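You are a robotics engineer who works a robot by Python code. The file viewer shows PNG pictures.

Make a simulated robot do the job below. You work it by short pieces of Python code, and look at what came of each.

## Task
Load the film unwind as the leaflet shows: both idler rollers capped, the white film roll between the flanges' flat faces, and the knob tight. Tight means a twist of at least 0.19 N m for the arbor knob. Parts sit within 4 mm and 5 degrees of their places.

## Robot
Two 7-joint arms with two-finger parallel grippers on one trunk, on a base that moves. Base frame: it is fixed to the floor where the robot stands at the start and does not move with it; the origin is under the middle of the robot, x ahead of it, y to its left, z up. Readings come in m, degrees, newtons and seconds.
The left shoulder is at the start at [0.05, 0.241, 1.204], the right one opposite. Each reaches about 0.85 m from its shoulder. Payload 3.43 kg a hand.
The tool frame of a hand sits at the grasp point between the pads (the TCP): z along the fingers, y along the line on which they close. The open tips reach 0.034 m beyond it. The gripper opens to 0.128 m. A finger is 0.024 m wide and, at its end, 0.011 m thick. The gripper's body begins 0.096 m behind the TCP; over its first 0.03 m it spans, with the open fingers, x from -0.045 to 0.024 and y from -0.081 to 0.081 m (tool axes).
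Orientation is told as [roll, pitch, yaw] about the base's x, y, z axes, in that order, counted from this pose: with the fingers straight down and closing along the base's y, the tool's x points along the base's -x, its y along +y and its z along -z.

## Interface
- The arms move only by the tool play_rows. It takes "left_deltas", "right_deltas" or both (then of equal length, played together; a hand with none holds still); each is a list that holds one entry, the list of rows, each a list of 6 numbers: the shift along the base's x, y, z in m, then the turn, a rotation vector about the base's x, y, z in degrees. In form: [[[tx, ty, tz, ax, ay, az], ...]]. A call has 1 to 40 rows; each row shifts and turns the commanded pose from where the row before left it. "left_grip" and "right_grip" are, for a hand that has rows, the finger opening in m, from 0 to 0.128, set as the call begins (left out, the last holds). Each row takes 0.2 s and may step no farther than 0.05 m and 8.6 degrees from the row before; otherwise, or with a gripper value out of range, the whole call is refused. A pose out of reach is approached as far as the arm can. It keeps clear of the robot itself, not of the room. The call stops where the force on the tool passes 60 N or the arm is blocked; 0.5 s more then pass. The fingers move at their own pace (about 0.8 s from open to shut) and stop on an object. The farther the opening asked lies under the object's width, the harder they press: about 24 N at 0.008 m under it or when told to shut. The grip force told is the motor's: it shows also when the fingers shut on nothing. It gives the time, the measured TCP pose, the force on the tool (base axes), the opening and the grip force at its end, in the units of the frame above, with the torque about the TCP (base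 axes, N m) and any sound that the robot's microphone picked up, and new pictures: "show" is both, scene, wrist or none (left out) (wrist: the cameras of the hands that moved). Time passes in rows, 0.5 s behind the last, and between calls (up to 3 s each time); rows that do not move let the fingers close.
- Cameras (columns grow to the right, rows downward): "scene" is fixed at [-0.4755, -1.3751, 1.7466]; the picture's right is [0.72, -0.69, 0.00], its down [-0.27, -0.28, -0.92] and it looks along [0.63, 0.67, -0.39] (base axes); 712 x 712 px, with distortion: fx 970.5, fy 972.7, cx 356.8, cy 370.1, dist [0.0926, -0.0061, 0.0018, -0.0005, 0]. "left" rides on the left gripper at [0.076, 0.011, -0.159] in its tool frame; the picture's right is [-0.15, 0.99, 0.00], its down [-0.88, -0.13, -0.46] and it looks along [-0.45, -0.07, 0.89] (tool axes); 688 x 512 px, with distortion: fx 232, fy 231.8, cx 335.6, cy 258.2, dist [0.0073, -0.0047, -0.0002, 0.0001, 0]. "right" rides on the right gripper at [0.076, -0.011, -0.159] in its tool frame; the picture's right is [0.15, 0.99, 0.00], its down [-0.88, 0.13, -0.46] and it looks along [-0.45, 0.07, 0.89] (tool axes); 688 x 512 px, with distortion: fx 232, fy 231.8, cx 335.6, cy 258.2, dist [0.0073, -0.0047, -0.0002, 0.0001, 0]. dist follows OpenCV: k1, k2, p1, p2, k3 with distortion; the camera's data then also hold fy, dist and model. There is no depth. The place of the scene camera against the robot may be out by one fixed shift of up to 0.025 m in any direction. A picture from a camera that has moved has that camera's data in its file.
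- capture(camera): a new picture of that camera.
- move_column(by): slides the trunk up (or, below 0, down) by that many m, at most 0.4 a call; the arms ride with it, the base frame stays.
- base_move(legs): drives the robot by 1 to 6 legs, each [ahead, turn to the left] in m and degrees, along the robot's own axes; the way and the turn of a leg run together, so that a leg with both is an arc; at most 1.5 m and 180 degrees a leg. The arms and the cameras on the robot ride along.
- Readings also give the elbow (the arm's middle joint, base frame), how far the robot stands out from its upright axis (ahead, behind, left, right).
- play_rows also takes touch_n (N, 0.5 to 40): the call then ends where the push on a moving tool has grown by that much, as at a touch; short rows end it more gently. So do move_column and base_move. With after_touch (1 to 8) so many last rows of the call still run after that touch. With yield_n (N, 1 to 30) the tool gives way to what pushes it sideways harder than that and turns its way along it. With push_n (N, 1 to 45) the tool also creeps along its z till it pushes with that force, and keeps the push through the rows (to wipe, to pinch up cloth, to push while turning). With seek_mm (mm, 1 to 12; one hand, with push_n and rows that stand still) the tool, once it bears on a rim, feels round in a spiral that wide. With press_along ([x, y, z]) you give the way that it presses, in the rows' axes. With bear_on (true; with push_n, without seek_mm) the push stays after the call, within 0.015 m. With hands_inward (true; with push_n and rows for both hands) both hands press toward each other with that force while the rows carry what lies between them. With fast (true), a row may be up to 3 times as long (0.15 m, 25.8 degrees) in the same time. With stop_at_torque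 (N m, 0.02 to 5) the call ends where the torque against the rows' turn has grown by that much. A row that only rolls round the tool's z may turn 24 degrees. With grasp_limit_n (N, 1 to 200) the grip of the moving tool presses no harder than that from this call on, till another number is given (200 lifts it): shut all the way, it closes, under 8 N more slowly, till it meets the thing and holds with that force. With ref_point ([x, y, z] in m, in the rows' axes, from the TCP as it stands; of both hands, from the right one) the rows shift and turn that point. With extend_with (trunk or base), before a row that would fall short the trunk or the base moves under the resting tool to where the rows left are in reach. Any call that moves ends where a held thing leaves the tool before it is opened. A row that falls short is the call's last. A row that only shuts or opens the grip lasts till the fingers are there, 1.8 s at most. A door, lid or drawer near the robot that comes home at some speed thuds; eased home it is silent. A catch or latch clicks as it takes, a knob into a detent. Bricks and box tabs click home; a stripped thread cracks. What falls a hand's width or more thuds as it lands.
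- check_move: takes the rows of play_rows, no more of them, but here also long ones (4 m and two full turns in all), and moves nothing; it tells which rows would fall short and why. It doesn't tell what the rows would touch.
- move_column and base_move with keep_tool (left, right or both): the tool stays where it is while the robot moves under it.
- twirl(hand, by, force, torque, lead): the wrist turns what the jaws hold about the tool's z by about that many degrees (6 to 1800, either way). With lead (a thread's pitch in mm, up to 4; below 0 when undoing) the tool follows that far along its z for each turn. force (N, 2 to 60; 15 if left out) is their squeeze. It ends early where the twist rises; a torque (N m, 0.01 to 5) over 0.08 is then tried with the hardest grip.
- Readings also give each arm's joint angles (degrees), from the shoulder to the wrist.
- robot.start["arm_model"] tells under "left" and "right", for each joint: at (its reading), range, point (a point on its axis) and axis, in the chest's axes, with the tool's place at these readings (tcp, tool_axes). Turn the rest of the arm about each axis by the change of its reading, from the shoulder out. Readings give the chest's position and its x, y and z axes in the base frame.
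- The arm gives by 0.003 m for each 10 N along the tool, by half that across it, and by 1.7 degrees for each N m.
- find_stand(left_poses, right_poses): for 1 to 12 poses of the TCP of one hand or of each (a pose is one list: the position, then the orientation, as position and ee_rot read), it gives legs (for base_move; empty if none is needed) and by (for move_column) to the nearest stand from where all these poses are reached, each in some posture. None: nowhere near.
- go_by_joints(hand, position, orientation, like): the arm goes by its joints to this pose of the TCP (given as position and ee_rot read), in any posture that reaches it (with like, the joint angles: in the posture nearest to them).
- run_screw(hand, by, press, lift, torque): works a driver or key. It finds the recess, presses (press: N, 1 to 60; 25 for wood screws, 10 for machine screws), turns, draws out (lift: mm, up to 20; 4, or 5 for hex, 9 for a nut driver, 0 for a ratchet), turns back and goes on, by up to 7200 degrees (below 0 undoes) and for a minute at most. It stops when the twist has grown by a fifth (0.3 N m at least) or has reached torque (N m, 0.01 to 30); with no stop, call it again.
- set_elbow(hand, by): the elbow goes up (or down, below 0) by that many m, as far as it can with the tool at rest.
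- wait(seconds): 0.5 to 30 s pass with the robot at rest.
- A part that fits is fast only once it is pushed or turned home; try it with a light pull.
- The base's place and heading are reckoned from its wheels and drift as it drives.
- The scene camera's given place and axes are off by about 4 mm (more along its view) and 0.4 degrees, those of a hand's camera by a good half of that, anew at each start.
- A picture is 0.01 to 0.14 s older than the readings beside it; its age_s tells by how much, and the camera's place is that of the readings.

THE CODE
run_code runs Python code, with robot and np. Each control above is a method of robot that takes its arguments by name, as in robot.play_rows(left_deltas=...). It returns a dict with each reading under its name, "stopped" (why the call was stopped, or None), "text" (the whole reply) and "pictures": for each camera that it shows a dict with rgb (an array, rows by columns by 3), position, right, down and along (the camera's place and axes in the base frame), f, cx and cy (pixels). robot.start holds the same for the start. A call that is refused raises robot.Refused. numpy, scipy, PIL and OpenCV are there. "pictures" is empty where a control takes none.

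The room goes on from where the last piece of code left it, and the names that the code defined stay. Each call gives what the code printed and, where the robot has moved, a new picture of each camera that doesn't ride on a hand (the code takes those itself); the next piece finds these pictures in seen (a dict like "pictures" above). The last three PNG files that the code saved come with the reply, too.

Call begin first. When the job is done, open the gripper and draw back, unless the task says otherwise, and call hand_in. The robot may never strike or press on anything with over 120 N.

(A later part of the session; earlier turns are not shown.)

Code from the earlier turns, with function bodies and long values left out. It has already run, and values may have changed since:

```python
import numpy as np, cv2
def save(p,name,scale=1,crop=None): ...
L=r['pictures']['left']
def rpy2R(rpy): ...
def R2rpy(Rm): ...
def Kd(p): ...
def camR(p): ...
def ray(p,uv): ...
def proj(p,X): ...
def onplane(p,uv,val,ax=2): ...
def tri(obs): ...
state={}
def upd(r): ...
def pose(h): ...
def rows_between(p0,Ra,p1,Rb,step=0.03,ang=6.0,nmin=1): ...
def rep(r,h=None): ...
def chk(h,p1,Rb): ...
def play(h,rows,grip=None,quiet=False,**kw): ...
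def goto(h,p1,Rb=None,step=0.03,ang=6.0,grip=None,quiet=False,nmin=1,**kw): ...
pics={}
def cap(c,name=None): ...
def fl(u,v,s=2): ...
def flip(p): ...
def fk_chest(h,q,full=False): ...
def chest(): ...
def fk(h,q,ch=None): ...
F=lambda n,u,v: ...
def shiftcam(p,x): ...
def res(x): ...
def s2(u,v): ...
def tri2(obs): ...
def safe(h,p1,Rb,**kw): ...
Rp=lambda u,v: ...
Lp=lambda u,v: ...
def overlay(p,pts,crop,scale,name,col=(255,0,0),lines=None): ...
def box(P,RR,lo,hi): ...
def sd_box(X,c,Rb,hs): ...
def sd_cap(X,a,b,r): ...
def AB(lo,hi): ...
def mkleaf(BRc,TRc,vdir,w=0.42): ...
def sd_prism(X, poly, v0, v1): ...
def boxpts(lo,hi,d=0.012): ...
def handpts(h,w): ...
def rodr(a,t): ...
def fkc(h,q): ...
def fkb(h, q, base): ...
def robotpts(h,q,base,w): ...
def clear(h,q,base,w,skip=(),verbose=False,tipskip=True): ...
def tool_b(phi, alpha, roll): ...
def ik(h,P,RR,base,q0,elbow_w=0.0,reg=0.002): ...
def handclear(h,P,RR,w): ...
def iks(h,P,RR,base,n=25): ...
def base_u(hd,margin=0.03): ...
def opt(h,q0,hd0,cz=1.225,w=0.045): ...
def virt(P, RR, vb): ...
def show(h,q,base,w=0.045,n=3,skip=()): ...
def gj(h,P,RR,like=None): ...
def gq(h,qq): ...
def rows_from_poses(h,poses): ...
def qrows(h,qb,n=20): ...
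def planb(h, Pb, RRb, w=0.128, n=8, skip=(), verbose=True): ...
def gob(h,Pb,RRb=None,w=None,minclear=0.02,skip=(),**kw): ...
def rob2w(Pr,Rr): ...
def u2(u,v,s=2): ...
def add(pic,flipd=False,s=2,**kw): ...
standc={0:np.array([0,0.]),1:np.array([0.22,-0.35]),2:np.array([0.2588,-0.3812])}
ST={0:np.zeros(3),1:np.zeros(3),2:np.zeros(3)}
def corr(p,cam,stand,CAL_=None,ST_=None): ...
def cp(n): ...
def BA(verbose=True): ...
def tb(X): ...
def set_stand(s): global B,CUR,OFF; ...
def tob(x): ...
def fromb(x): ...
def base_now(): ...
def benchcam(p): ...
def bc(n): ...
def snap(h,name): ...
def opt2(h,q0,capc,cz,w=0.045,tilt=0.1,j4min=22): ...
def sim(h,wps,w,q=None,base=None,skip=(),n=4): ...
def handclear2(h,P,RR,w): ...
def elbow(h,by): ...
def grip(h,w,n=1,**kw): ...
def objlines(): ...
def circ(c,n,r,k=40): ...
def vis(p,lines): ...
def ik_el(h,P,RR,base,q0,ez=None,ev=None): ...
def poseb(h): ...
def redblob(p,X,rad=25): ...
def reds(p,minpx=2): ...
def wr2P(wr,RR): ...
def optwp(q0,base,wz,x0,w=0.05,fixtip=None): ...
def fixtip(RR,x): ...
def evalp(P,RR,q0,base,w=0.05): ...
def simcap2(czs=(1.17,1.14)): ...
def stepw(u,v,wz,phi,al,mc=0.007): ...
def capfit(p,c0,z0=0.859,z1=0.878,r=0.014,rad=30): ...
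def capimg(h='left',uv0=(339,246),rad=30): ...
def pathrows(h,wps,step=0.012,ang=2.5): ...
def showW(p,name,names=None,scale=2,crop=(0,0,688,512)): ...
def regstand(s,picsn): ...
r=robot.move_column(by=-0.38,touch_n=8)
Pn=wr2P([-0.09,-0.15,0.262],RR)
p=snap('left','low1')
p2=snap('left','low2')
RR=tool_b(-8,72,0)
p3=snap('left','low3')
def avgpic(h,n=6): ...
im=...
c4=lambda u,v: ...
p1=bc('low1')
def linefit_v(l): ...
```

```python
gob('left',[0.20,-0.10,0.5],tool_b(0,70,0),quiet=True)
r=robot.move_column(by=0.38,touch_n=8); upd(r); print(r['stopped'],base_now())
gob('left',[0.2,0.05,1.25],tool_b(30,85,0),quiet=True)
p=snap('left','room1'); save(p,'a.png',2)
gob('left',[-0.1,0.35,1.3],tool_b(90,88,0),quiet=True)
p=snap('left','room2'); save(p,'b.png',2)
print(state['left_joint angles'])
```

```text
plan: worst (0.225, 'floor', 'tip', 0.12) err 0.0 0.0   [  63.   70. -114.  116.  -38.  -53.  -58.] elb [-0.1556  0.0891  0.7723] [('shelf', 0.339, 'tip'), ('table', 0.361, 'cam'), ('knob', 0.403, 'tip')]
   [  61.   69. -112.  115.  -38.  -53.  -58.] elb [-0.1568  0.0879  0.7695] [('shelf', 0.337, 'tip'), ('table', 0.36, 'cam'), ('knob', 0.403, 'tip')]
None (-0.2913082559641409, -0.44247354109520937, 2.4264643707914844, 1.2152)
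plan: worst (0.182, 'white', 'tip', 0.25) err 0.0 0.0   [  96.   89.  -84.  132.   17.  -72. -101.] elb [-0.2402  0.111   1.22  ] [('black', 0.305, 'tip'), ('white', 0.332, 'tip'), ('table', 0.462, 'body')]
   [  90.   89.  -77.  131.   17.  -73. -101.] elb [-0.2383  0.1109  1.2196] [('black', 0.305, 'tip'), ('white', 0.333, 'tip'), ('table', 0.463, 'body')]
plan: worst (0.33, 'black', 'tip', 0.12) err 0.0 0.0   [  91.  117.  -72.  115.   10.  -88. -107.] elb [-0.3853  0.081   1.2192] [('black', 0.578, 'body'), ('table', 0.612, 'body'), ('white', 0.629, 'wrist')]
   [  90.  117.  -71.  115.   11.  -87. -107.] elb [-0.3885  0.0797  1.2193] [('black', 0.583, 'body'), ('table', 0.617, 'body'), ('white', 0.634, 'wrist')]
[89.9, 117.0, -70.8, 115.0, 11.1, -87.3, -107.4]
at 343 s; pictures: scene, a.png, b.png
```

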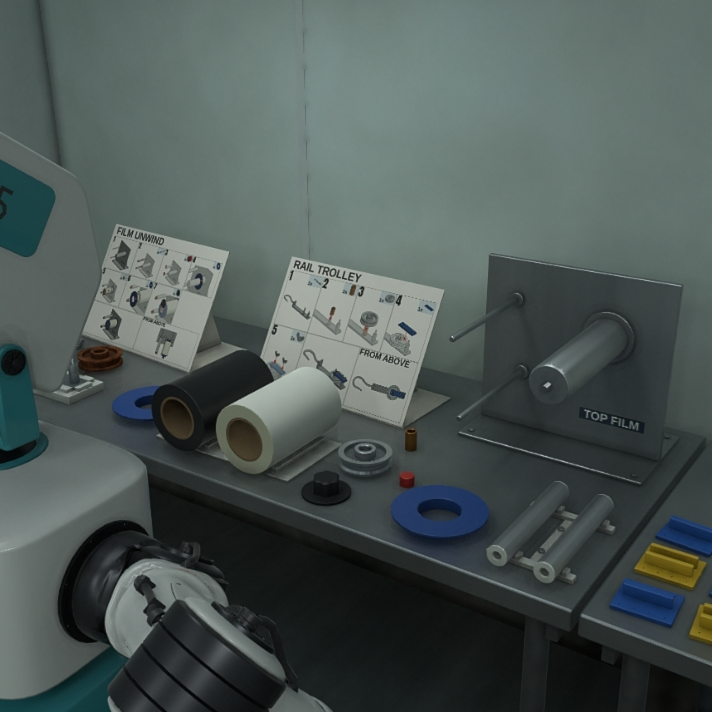

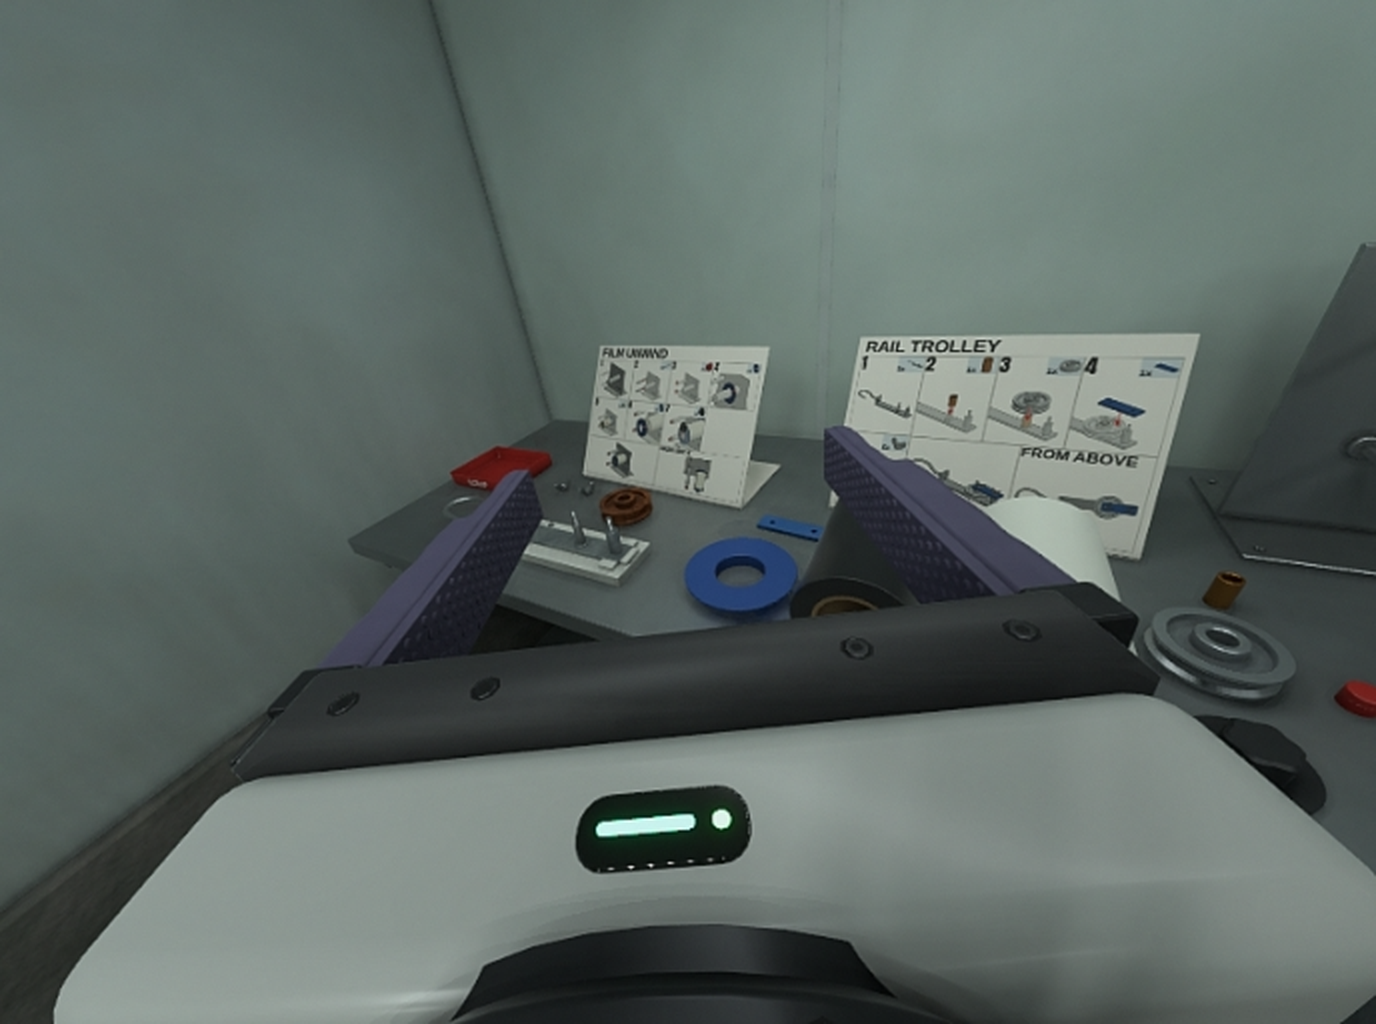

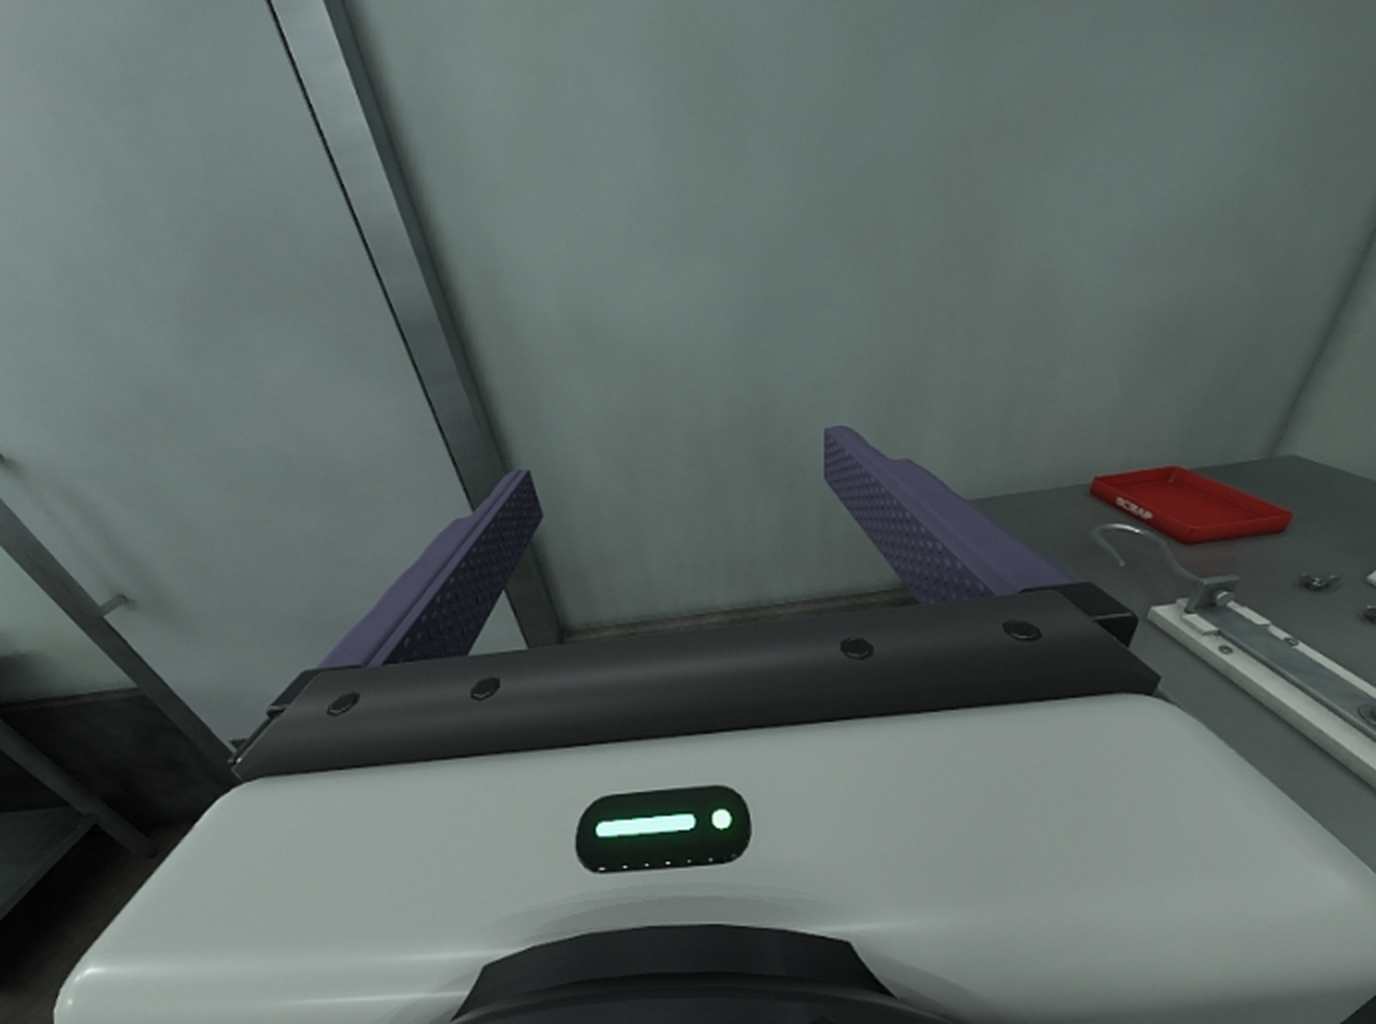

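```python
RR=tool_b(140,88,0)
gob('left',wr2P([-0.40,0.33,1.33],RR),RR,quiet=True)
p=snap('left','room3'); save(p,'a.png',2)
RR=tool_b(185,88,0)
gob('left',wr2P([-0.50,0.27,1.33],RR),RR,quiet=True)
p=snap('left','room4'); save(p,'b.png',2)
print(state['left_joint angles'],poseb('right'),state['right_joint angles'])
```

```text
plan: worst (0.623, 'black', 'wrist', 0.12) err 0.0 0.0   [  84.  129.  -66.   54.    3.  -64. -111.] elb [-0.4409  0.046   1.2401] [('white', 0.678, 'upper'), ('black', 0.707, 'upper'), ('table', 0.708, 'upper')]
   [  86.  128.  -67.   54.    1.  -64. -111.] elb [-0.4393  0.0466  1.2387] [('white', 0.679, 'upper'), ('black', 0.708, 'upper'), ('table', 0.71, 'upper')]
plan: worst (0.679, 'white', 'upper', 0.12) err 0.0 0.0   [  87.  145.  -69.   62.   -7.  -99. -108.] elb [-0.5016 -0.0172  1.2409] [('white', 0.679, 'upper'), ('black', 0.708, 'upper'), ('table', 0.71, 'upper')]
   [  88.  145.  -69.   63.   -8. -100. -108.] elb [-0.5031 -0.0188  1.237 ] [('white', 0.679, 'upper'), ('black', 0.708, 'upper'), ('table', 0.71, 'upper')]
[87.5, 145.3, -68.8, 63.4, -8.5, -99.8, -108.4] (array([-0.2196, -0.921 ,  0.8791]), array([[-0.0432,  0.9991, -0.0017],
       [ 0.9991,  0.0432, -0.0018],
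       [-0.0017, -0.0017, -1.    ]])) [52.3, 139.9, -110.0, 137.0, -103.8, 38.9, -91.8]
at 349 s; pictures: scene, a.png, b.png
```

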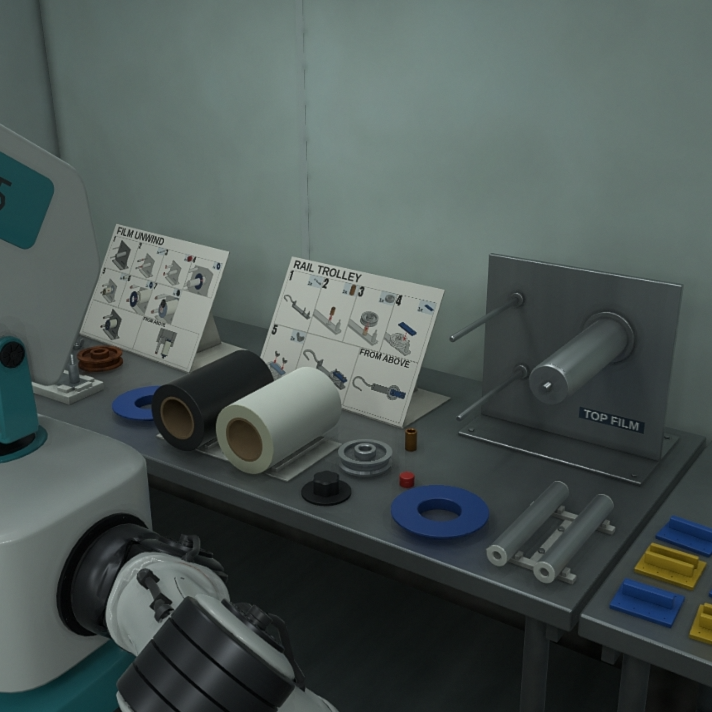

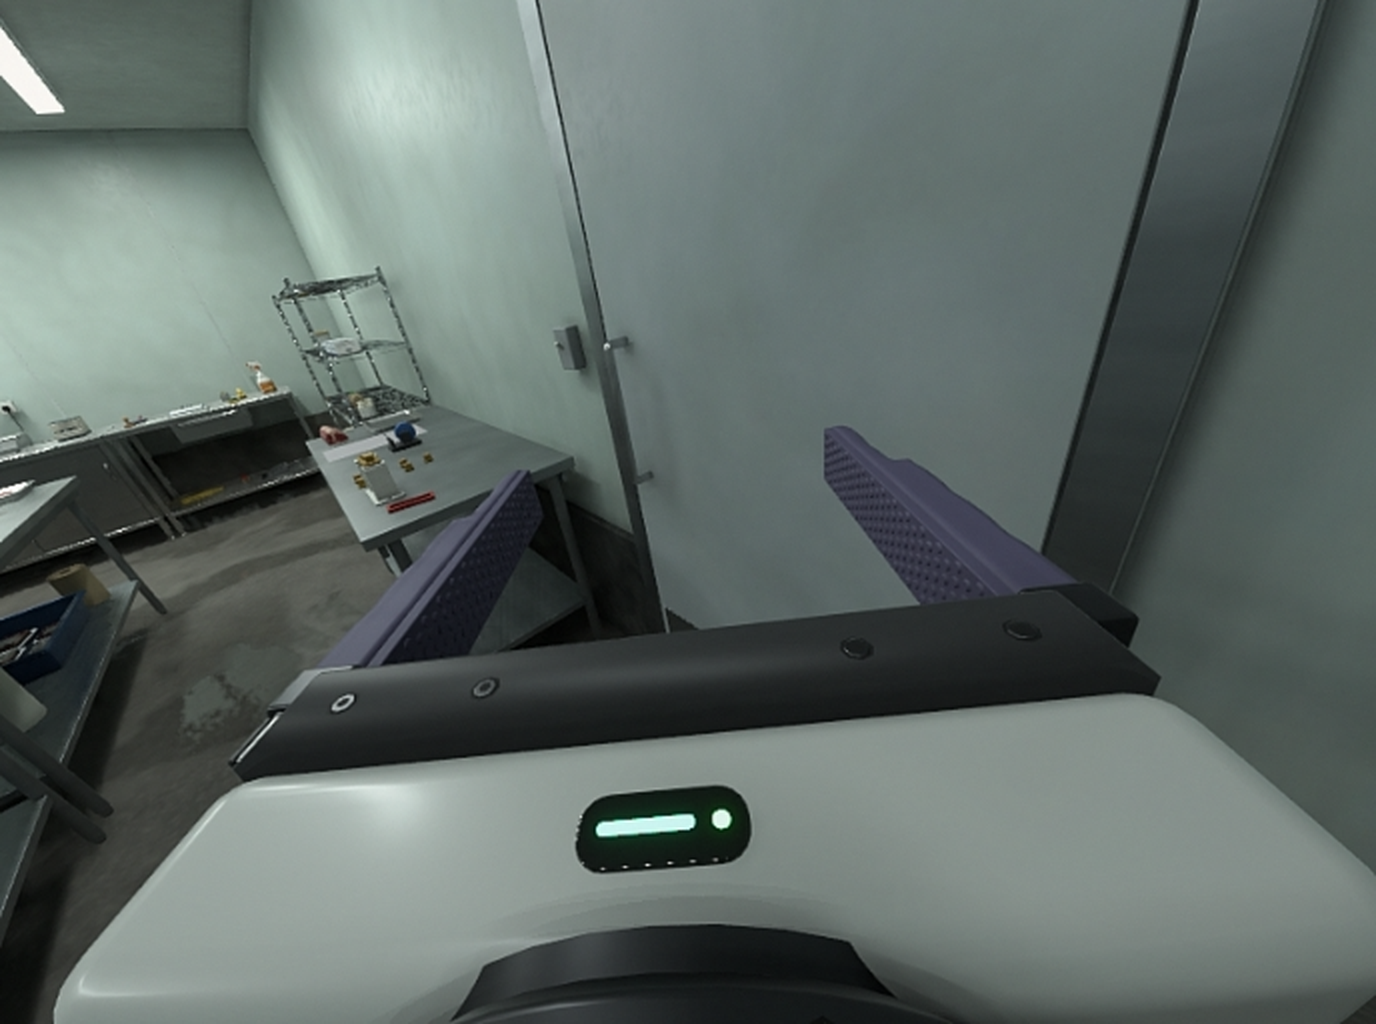

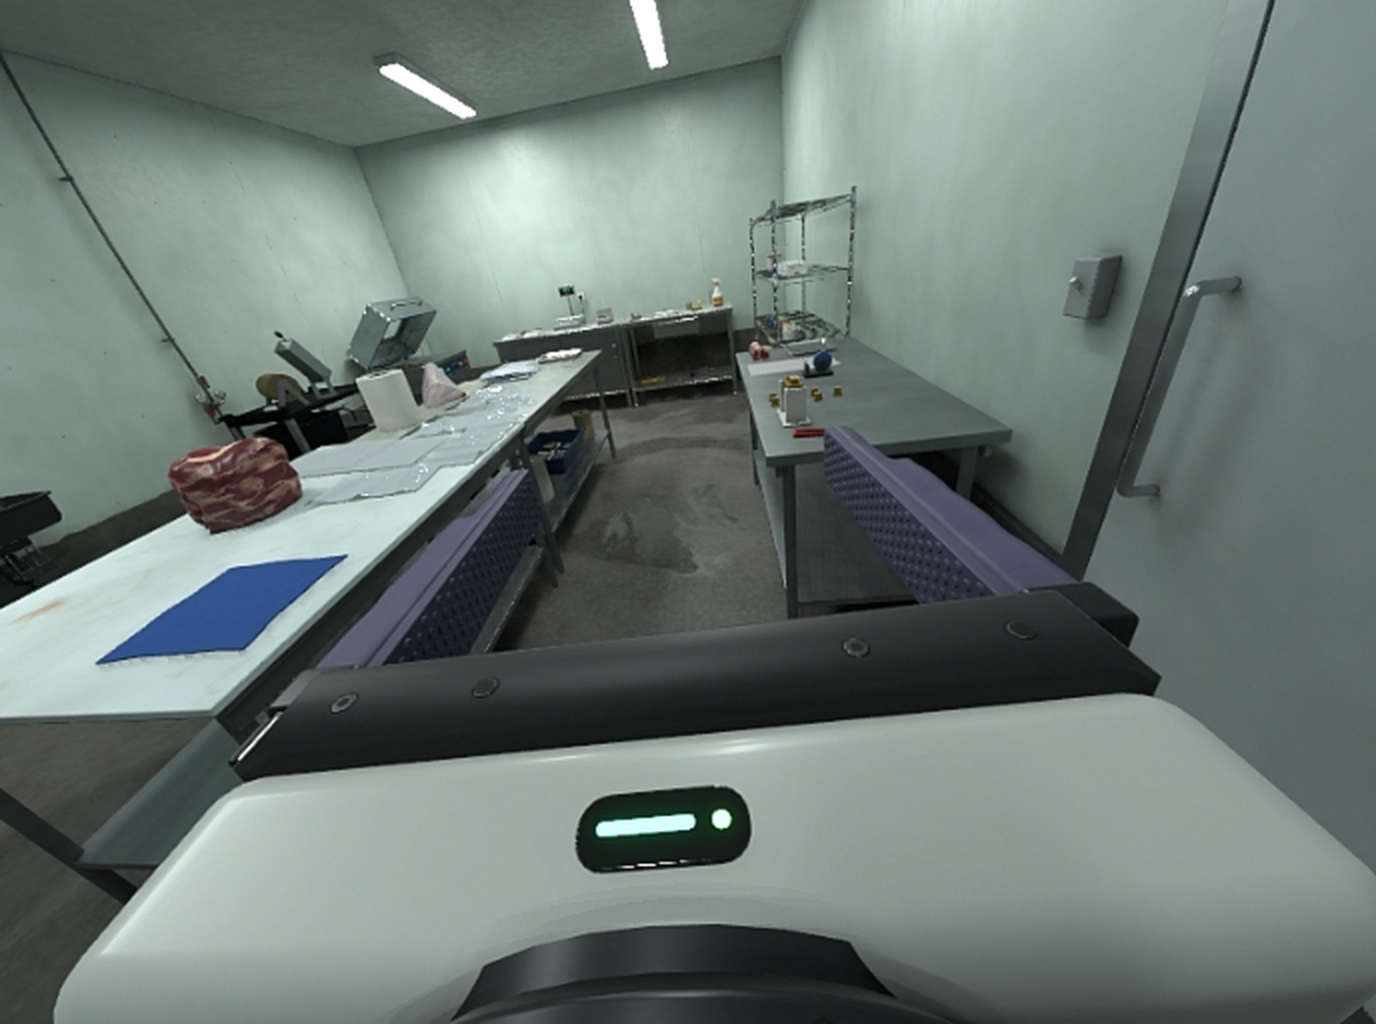

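```python
p=bc('room4'); print('white table corner',onplane(p,u2(217,714),0.88),onplane(p,u2(0,720),0.88),'grey table',onplane(p,u2(768,457),0.86))
RR=tool_b(90,88,0); gob('left',wr2P([-0.25,0.15,1.3],RR),RR,quiet=True)
gob('left',[0.2,-0.05,1.2],tool_b(10,70,0),quiet=True)
gob('right',[0.05,-0.90,1.0],tool_b(0,20,0),quiet=True)
RR=tool_b(-60,85,0); gob('right',wr2P([0.0,-1.05,1.3],RR),RR,quiet=True)
p=snap('right','room5'); save(p,'a.png',2)
RR=tool_b(-125,88,0); gob('right',wr2P([-0.2,-1.2,1.33],RR),RR,quiet=True)
p=snap('right','room6'); save(p,'b.png',2)
print(state['right_joint angles'])
```

```text
white table corner [-1.0119 -0.5796  0.88  ] [-1.0112 -1.0367  0.88  ] grey table [-1.8848  0.3776  0.86  ]
plan: worst (0.679, 'white', 'upper', 0.12) err 0.0 0.0   [ 113.  138.  -77.  116.   14.  -68. -127.] elb [-0.4634  0.0125  1.1389] [('white', 0.679, 'upper'), ('black', 0.708, 'upper'), ('table', 0.71, 'upper')]
   [ 134.  135.  -81.  115.   10.  -71. -143.] elb [-0.4118  0.028   1.0805] [('white', 0.68, 'upper'), ('black', 0.708, 'upper'), ('table', 0.711, 'upper')]
plan: worst (0.28, 'white', 'tip', 1.0) err 0.0 0.0   [ 128.   88. -114.  136.   39.  -62. -112.] elb [-0.2379  0.1108  1.2308] [('white', 0.28, 'tip'), ('black', 0.297, 'tip'), ('knob', 0.412, 'tip')]
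NOT MOVED: left hand would fall short: row 6, 7, 8, 9, 10, 11, 12, 13 (row 6: joint 4 at its end (1 is at the shoulder); short by 0.013 m and 1.0 degrees; another posture of the arm reaches the last pose; with extend_with the robot looks for a place from which the rows are in reach)
Traceback (most recent call last):
  File "code100", line 4, in <module>
    gob('left',[0.2,-0.05,1.2],tool_b(10,70,0),quiet=True)
    ~~~^^^^^^^^^^^^^^^^^^^^^^^^^^^^^^^^^^^^^^^^^^^^^^^^^^^
  File "code34", line 17, in gob
    r=safe(h,fromb(Pb),B@RRb,**kw)
  File "code15", line 6, in safe
    print('NOT MOVED:',r['text']); raise RuntimeError('reach')
                                   ^^^^^^^^^^^^^^^^^^^^^^^^^^^
RuntimeError: reach
at 353 s; pictures: scene
```

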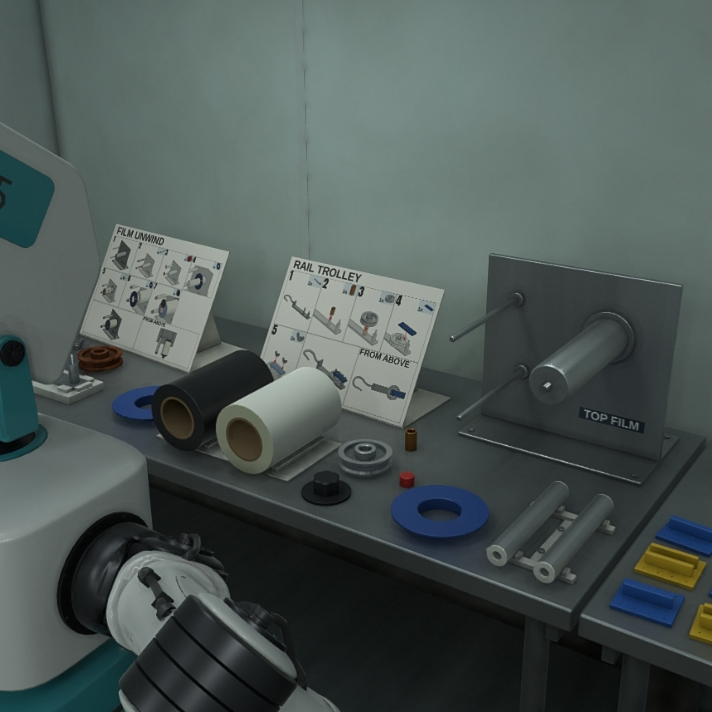

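```python
RR=tool_b(15,75,0); gob('left',wr2P([0.05,0.05,1.3],RR),RR,quiet=True)
gob('right',[0.05,-0.95,1.0],tool_b(0,20,0),quiet=True)
RR=tool_b(-60,85,0); gob('right',wr2P([0.0,-1.05,1.3],RR),RR,quiet=True)
p=snap('right','room5'); save(p,'a.png',2)
RR=tool_b(-125,88,0); gob('right',wr2P([-0.2,-1.2,1.33],RR),RR,quiet=True)
p=snap('right','room6'); save(p,'b.png',2)
print(state['right_joint angles'])
```

```text
plan: worst (0.261, 'black', 'tip', 1.0) err 0.0 0.0   [ 127.   88. -113.  106.   47.  -41. -131.] elb [-0.2364  0.1107  1.2315] [('black', 0.261, 'tip'), ('white', 0.311, 'tip'), ('table', 0.441, 'box')]
   [ 126.   88. -112.  106.   47.  -42. -130.] elb [-0.2358  0.1107  1.2317] [('black', 0.261, 'tip'), ('white', 0.31, 'tip'), ('table', 0.442, 'box')]
plan: worst (0.45, 'table', 'cam', 1.0) err 0.0 0.0   [ 55. 118. -67. 121. -84.  54.   9.] elb [-0.3205 -0.9677  1.3001] [('table', 0.45, 'cam'), ('arbor', 0.612, 'cam'), ('knob', 0.659, 'tip')]
   [ 54. 118. -66. 121. -84.  54.   9.] elb [-0.3191 -0.9675  1.3026] [('table', 0.451, 'cam'), ('arbor', 0.611, 'cam'), ('knob', 0.657, 'tip')]
plan: worst (0.461, 'table', 'body', 0.12) err 0.0 0.0   [  73.  108.  -64.   95. -161.   53.   75.] elb [-0.2893 -0.9851  1.2501] [('table', 0.497, 'body'), ('arbor', 0.698, 'body'), ('knob', 0.793, 'upper')]
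   [  71.  109.  -63.   95. -161.   52.   76.] elb [-0.2932 -0.9838  1.254 ] [('table', 0.498, 'body'), ('arbor', 0.7, 'body'), ('knob', 0.793, 'upper')]
plan: worst (0.526, 'table', 'body', 0.12) err 0.0 0.0   [  66.  125.  -68.   67. -164.   73.   82.] elb [-0.3656 -0.9521  1.2913] [('table', 0.692, 'upper'), ('knob', 0.793, 'upper'), ('white', 0.823, 'upper')]
   [  45.  130.  -73.   67. -148.   68.   96.] elb [-0.3446 -0.9379  1.3528] [('table', 0.691, 'upper'), ('knob', 0.792, 'upper'), ('white', 0.823, 'upper')]
[44.7, 129.7, -72.7, 67.4, -147.7, 67.5, 96.3]
at 368 s; pictures: scene, a.png, b.png
```

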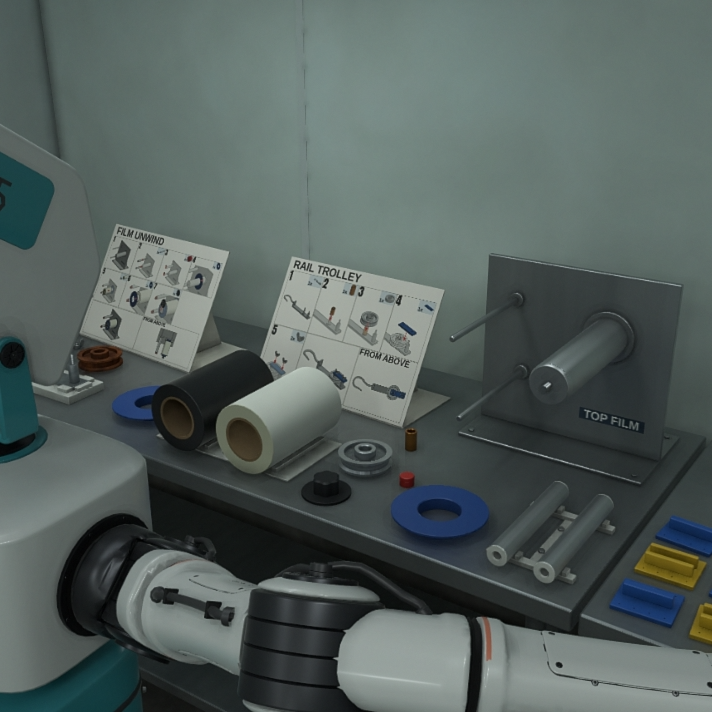

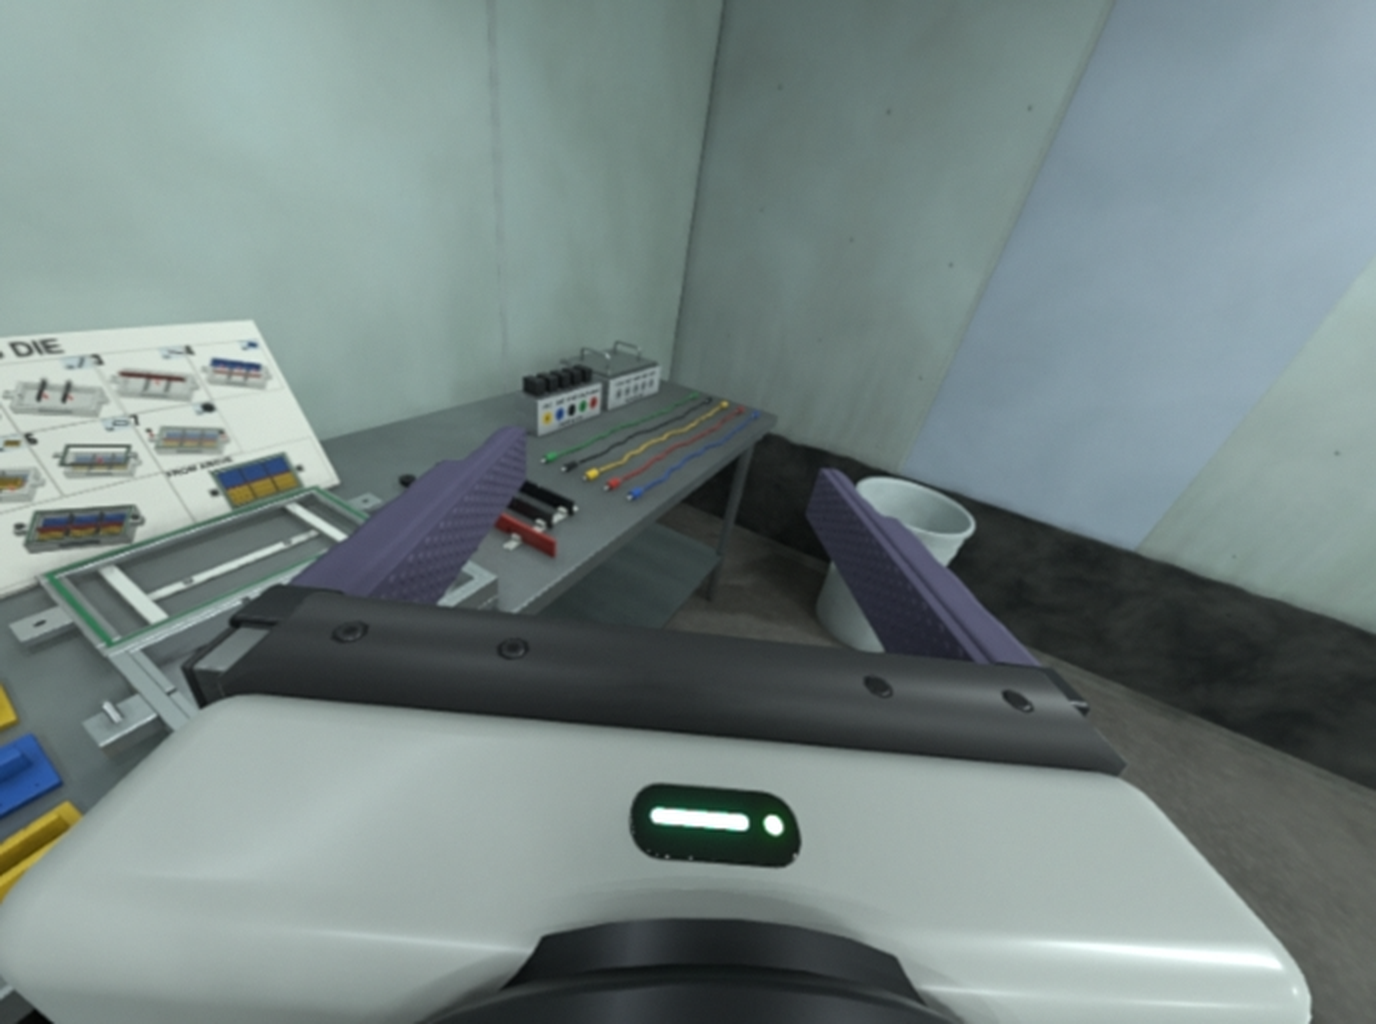

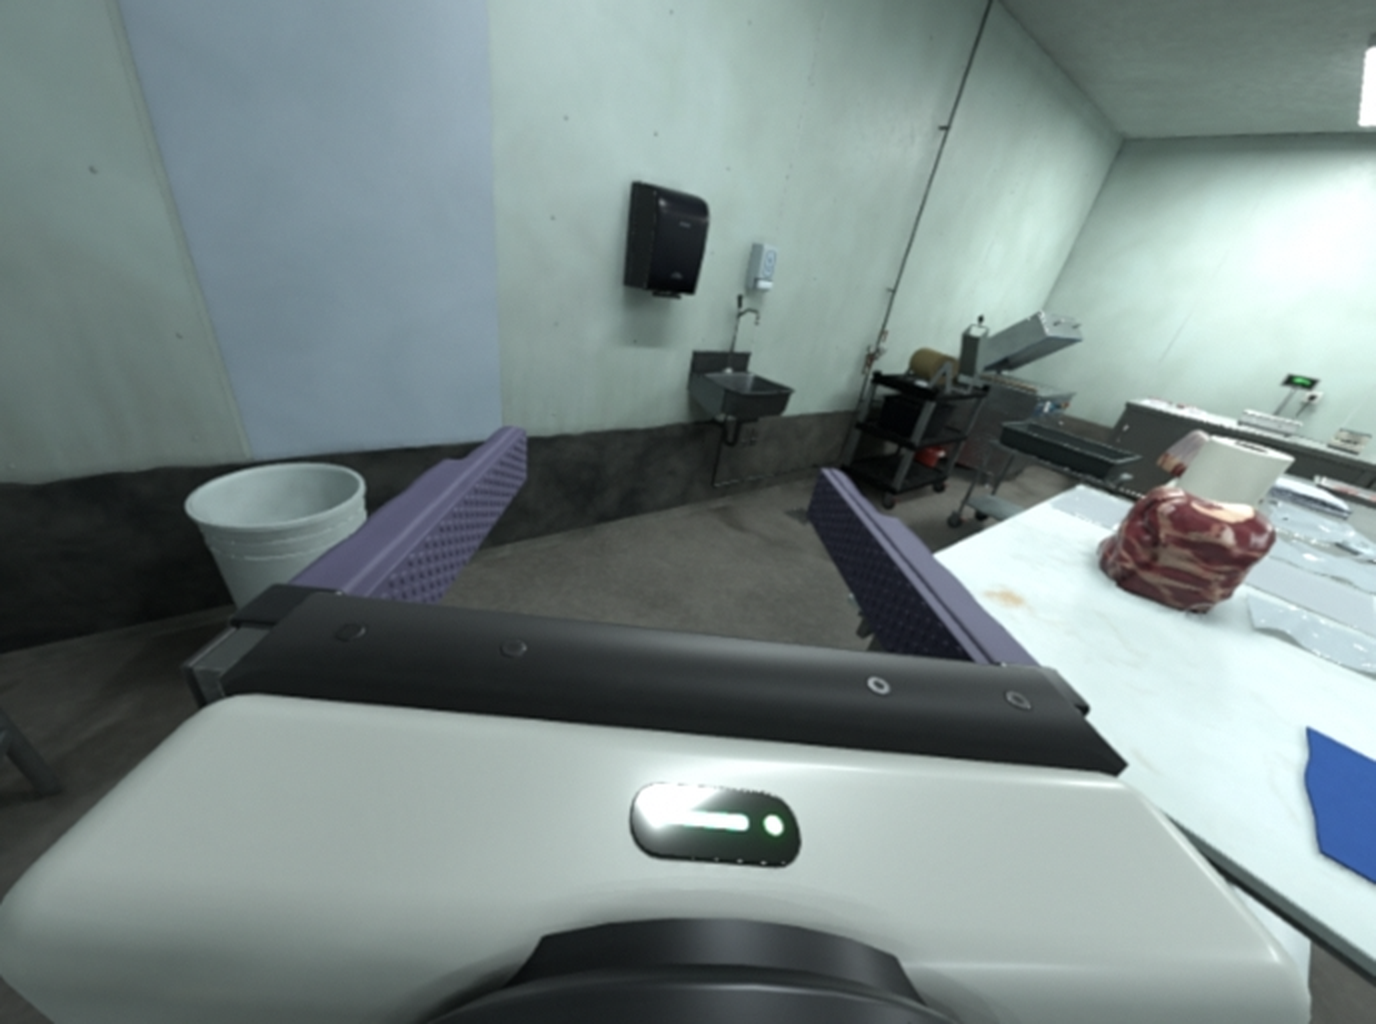

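```python
RR=tool_b(-60,85,0); gob('right',wr2P([0.0,-1.05,1.3],RR),RR,quiet=True)
RR=tool_b(-35,50,0); gob('right',wr2P([0.17,-1.05,1.36],RR),RR,quiet=True)
p=snap('right','die1'); save(p,'a.png',2)
p=bc('room5')
for n,uv,z in (('tabL',(12,630),0.88),('tabR',(378,498),0.88),('fr1',(38,577),0.89),('fr2',(315,487),0.89),('fr3',(108,655),0.89),('red',(556,545),0.88),('cableA',(630,496),0.865),('cableB',(757,413),0.865)):
    print(n,onplane(p,u2(*uv),z))
```

```text
plan: worst (0.497, 'table', 'body', 1.0) err 0.0 0.0   [  40.  116.  -48.   95. -159.   48.   93.] elb [-0.2888 -0.9693  1.3216] [('table', 0.497, 'body'), ('arbor', 0.698, 'body'), ('knob', 0.792, 'upper')]
   [  41.  116.  -48.   94. -159.   48.   93.] elb [-0.2876 -0.9701  1.3214] [('table', 0.496, 'body'), ('arbor', 0.698, 'body'), ('knob', 0.793, 'upper')]
plan: worst (0.417, 'table', 'body', 1.0) err 0.0 0.0   [-36. 120.  22.  54. -79.  44.  25.] elb [-0.1095 -0.9404  1.3428] [('table', 0.417, 'body'), ('arbor', 0.5, 'finger'), ('plate', 0.641, 'tip')]
   [-36. 121.  23.  54. -79.  45.  24.] elb [-0.1092 -0.9395  1.3421] [('table', 0.419, 'body'), ('arbor', 0.501, 'finger'), ('plate', 0.642, 'tip')]
tabL [ 0.8279 -1.0935  0.88  ]
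tabR [ 0.8218 -1.5129  0.88  ]
fr1 [ 0.9043 -1.1348  0.89  ]
fr2 [ 0.9089 -1.4567  0.89  ]
fr3 [ 0.6992 -1.1378  0.89  ]
red [ 0.4918 -1.6153  0.88  ]
cableA [ 0.5101 -1.87    0.865 ]
cableB [ 0.5215 -2.6776  0.865 ]
at 374 s; pictures: scene, a.png
```

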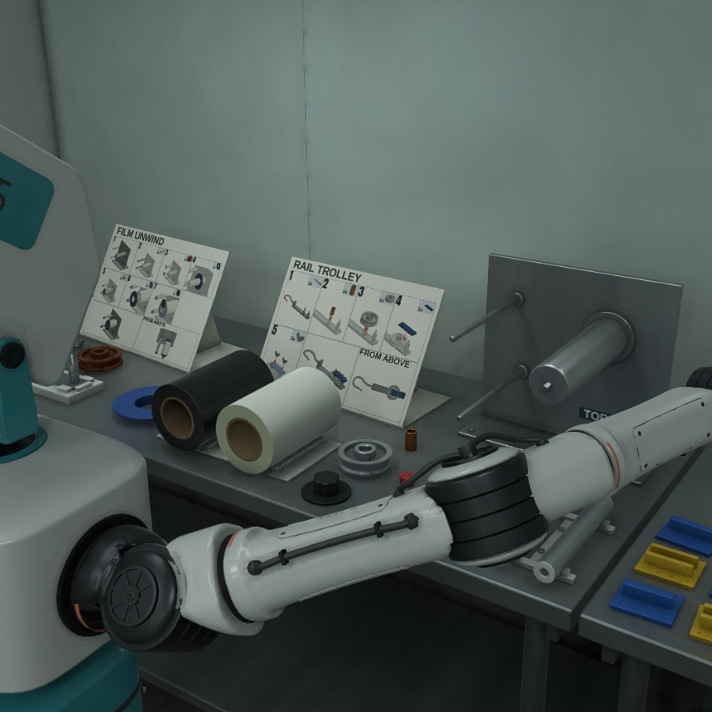

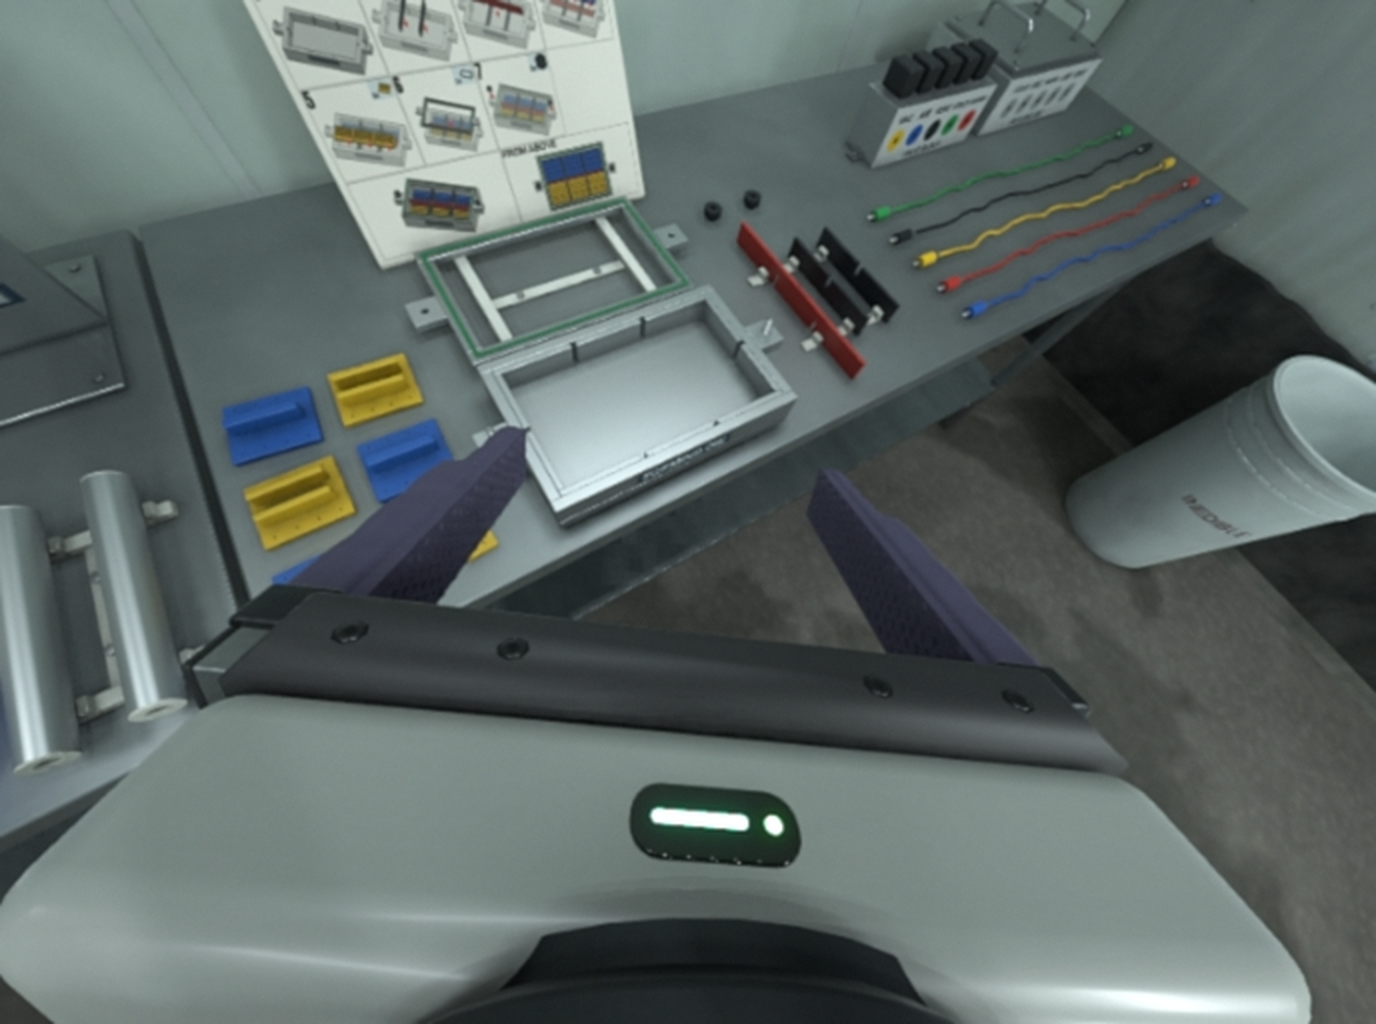

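```python
save(pics['g3'],'a.png',6,crop=(60,55,160,195)); save(pics['room2'],'b.png',6,crop=(520,230,688,400))
save(np.ascontiguousarray(L['rgb']),'c.png',6,crop=(500,130,688,260))
```

```text
at 374 s; pictures: a.png, b.png, c.png
```

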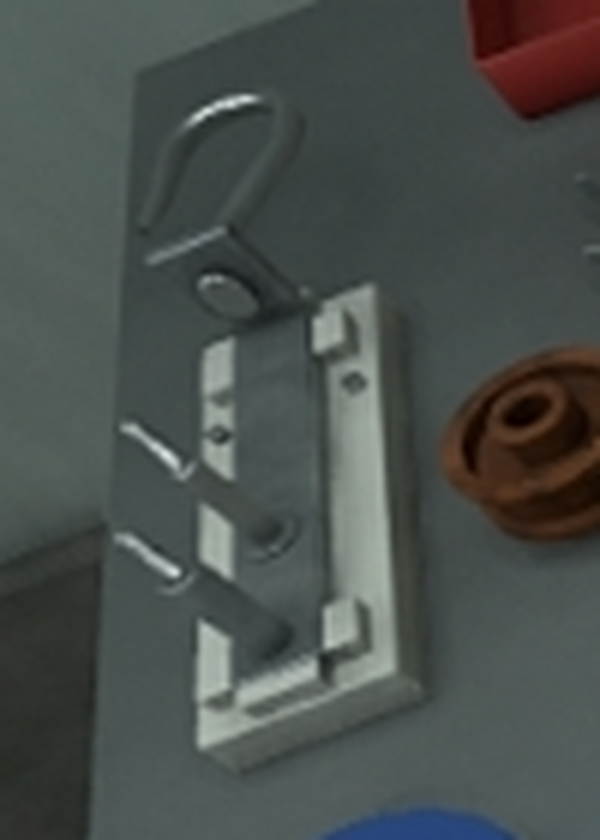

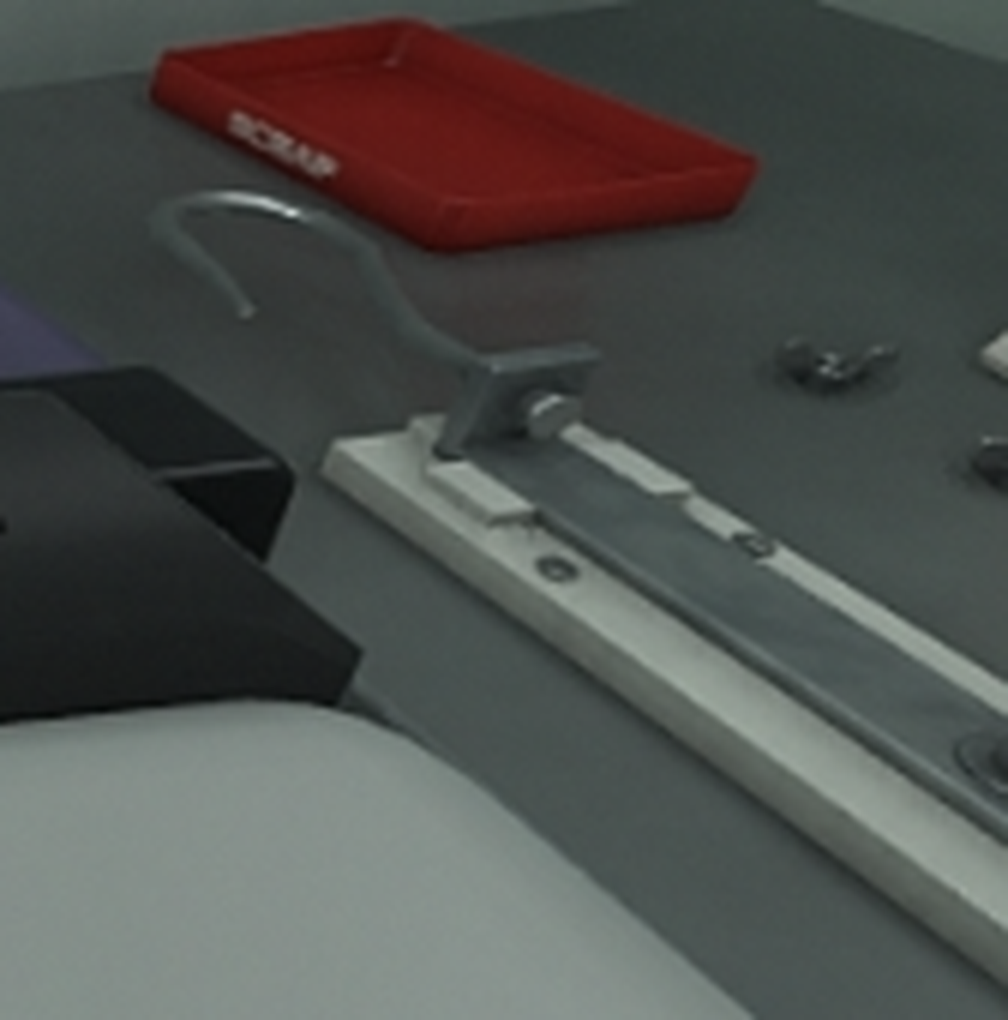

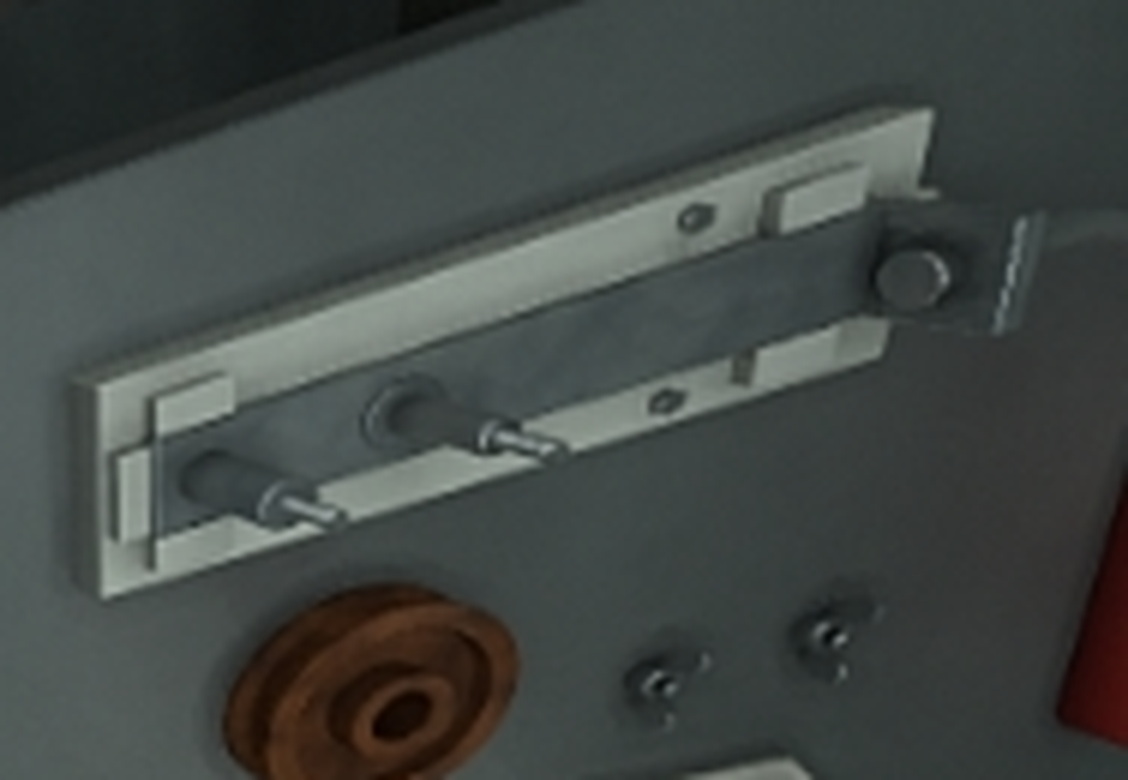

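```python
RR=tool_b(-60,85,0); gob('right',wr2P([0.0,-1.05,1.3],RR),RR,quiet=True)
RR=tool_b(-30,60,0); gob('right',wr2P([-0.02,-0.98,1.18],RR),RR,quiet=True)
elbow('right',float(1.20-tob(state['right_elbow'])[2]))
RR=tool_b(0,55,0); gob('right',wr2P([0.10,-0.75,1.18],RR),RR)
print(base_now())
```

```text
plan: worst (0.425, 'table', 'body', 0.12) err 0.0 0.0   [  38.  117.  -47.   95. -159.   47.   94.] elb [-0.2877 -0.9671  1.3279] [('table', 0.497, 'body'), ('arbor', 0.698, 'body'), ('knob', 0.793, 'upper')]
   [  41.  116.  -48.   95. -159.   48.   93.] elb [-0.2913 -0.9696  1.3211] [('table', 0.5, 'body'), ('arbor', 0.699, 'body'), ('knob', 0.794, 'upper')]
plan: worst (0.387, 'table', 'body', 1.0) err 0.0 0.0   [  39.  116.  -65.  114. -157.   28.   94.] elb [-0.2876 -0.9718  1.3168] [('table', 0.387, 'body'), ('arbor', 0.553, 'tip'), ('standbase', 0.692, 'tip')]
   [  41.  116.  -66.  114. -158.   29.   94.] elb [-0.2897 -0.9717  1.3129] [('table', 0.387, 'body'), ('arbor', 0.555, 'tip'), ('standbase', 0.693, 'tip')]
right p [0.3661, -1.0312, 1.059] rot [0.6, 60.0, 161.8] F [0.4, -0.1, 0.3] T [0.01, 0.01, -0.02] w 0.128 gf 0.0 J [97.9, 112.9, -103.1, 113.8, -142.6, 41.5, 57.6]
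  | stops so far: 1
   [  98.  113. -103.  114. -143.   42.   58.] elb [-0.3205 -0.9785  1.2004] [('table', 0.386, 'body'), ('arbor', 0.555, 'tip'), ('standbase', 0.693, 'tip')]
plan: worst (0.314, 'table', 'body', 1.0) err 0.0 0.0   [  97.   72. -106.  120. -145.   53.   73.] elb [-0.1049 -0.9648  1.2275] [('table', 0.314, 'body'), ('arbor', 0.328, 'tip'), ('knob', 0.382, 'tip')]
right p [0.4317, -0.6798, 1.0448] rot [-0.2, 55.1, -168.8] F [-0.3, -0.4, 0.4] T [-0.03, 0.01, -0.03] w 0.128 gf 0.2 J [95.5, 72.1, -104.0, 120.4, -145.2, 53.4, 72.8]
  | right joints allow a turn about the tool's z of: [100.0, -260.0] | stops so far: 1
   [  96.   72. -104.  120. -145.   53.   73.] elb [-0.1058 -0.9652  1.2251] [('table', 0.316, 'body'), ('arbor', 0.33, 'tip'), ('knob', 0.382, 'tip')]
(-0.2917983484610582, -0.4423744989604112, 2.4264643707914844, 1.219)
at 384 s; pictures: scene
```

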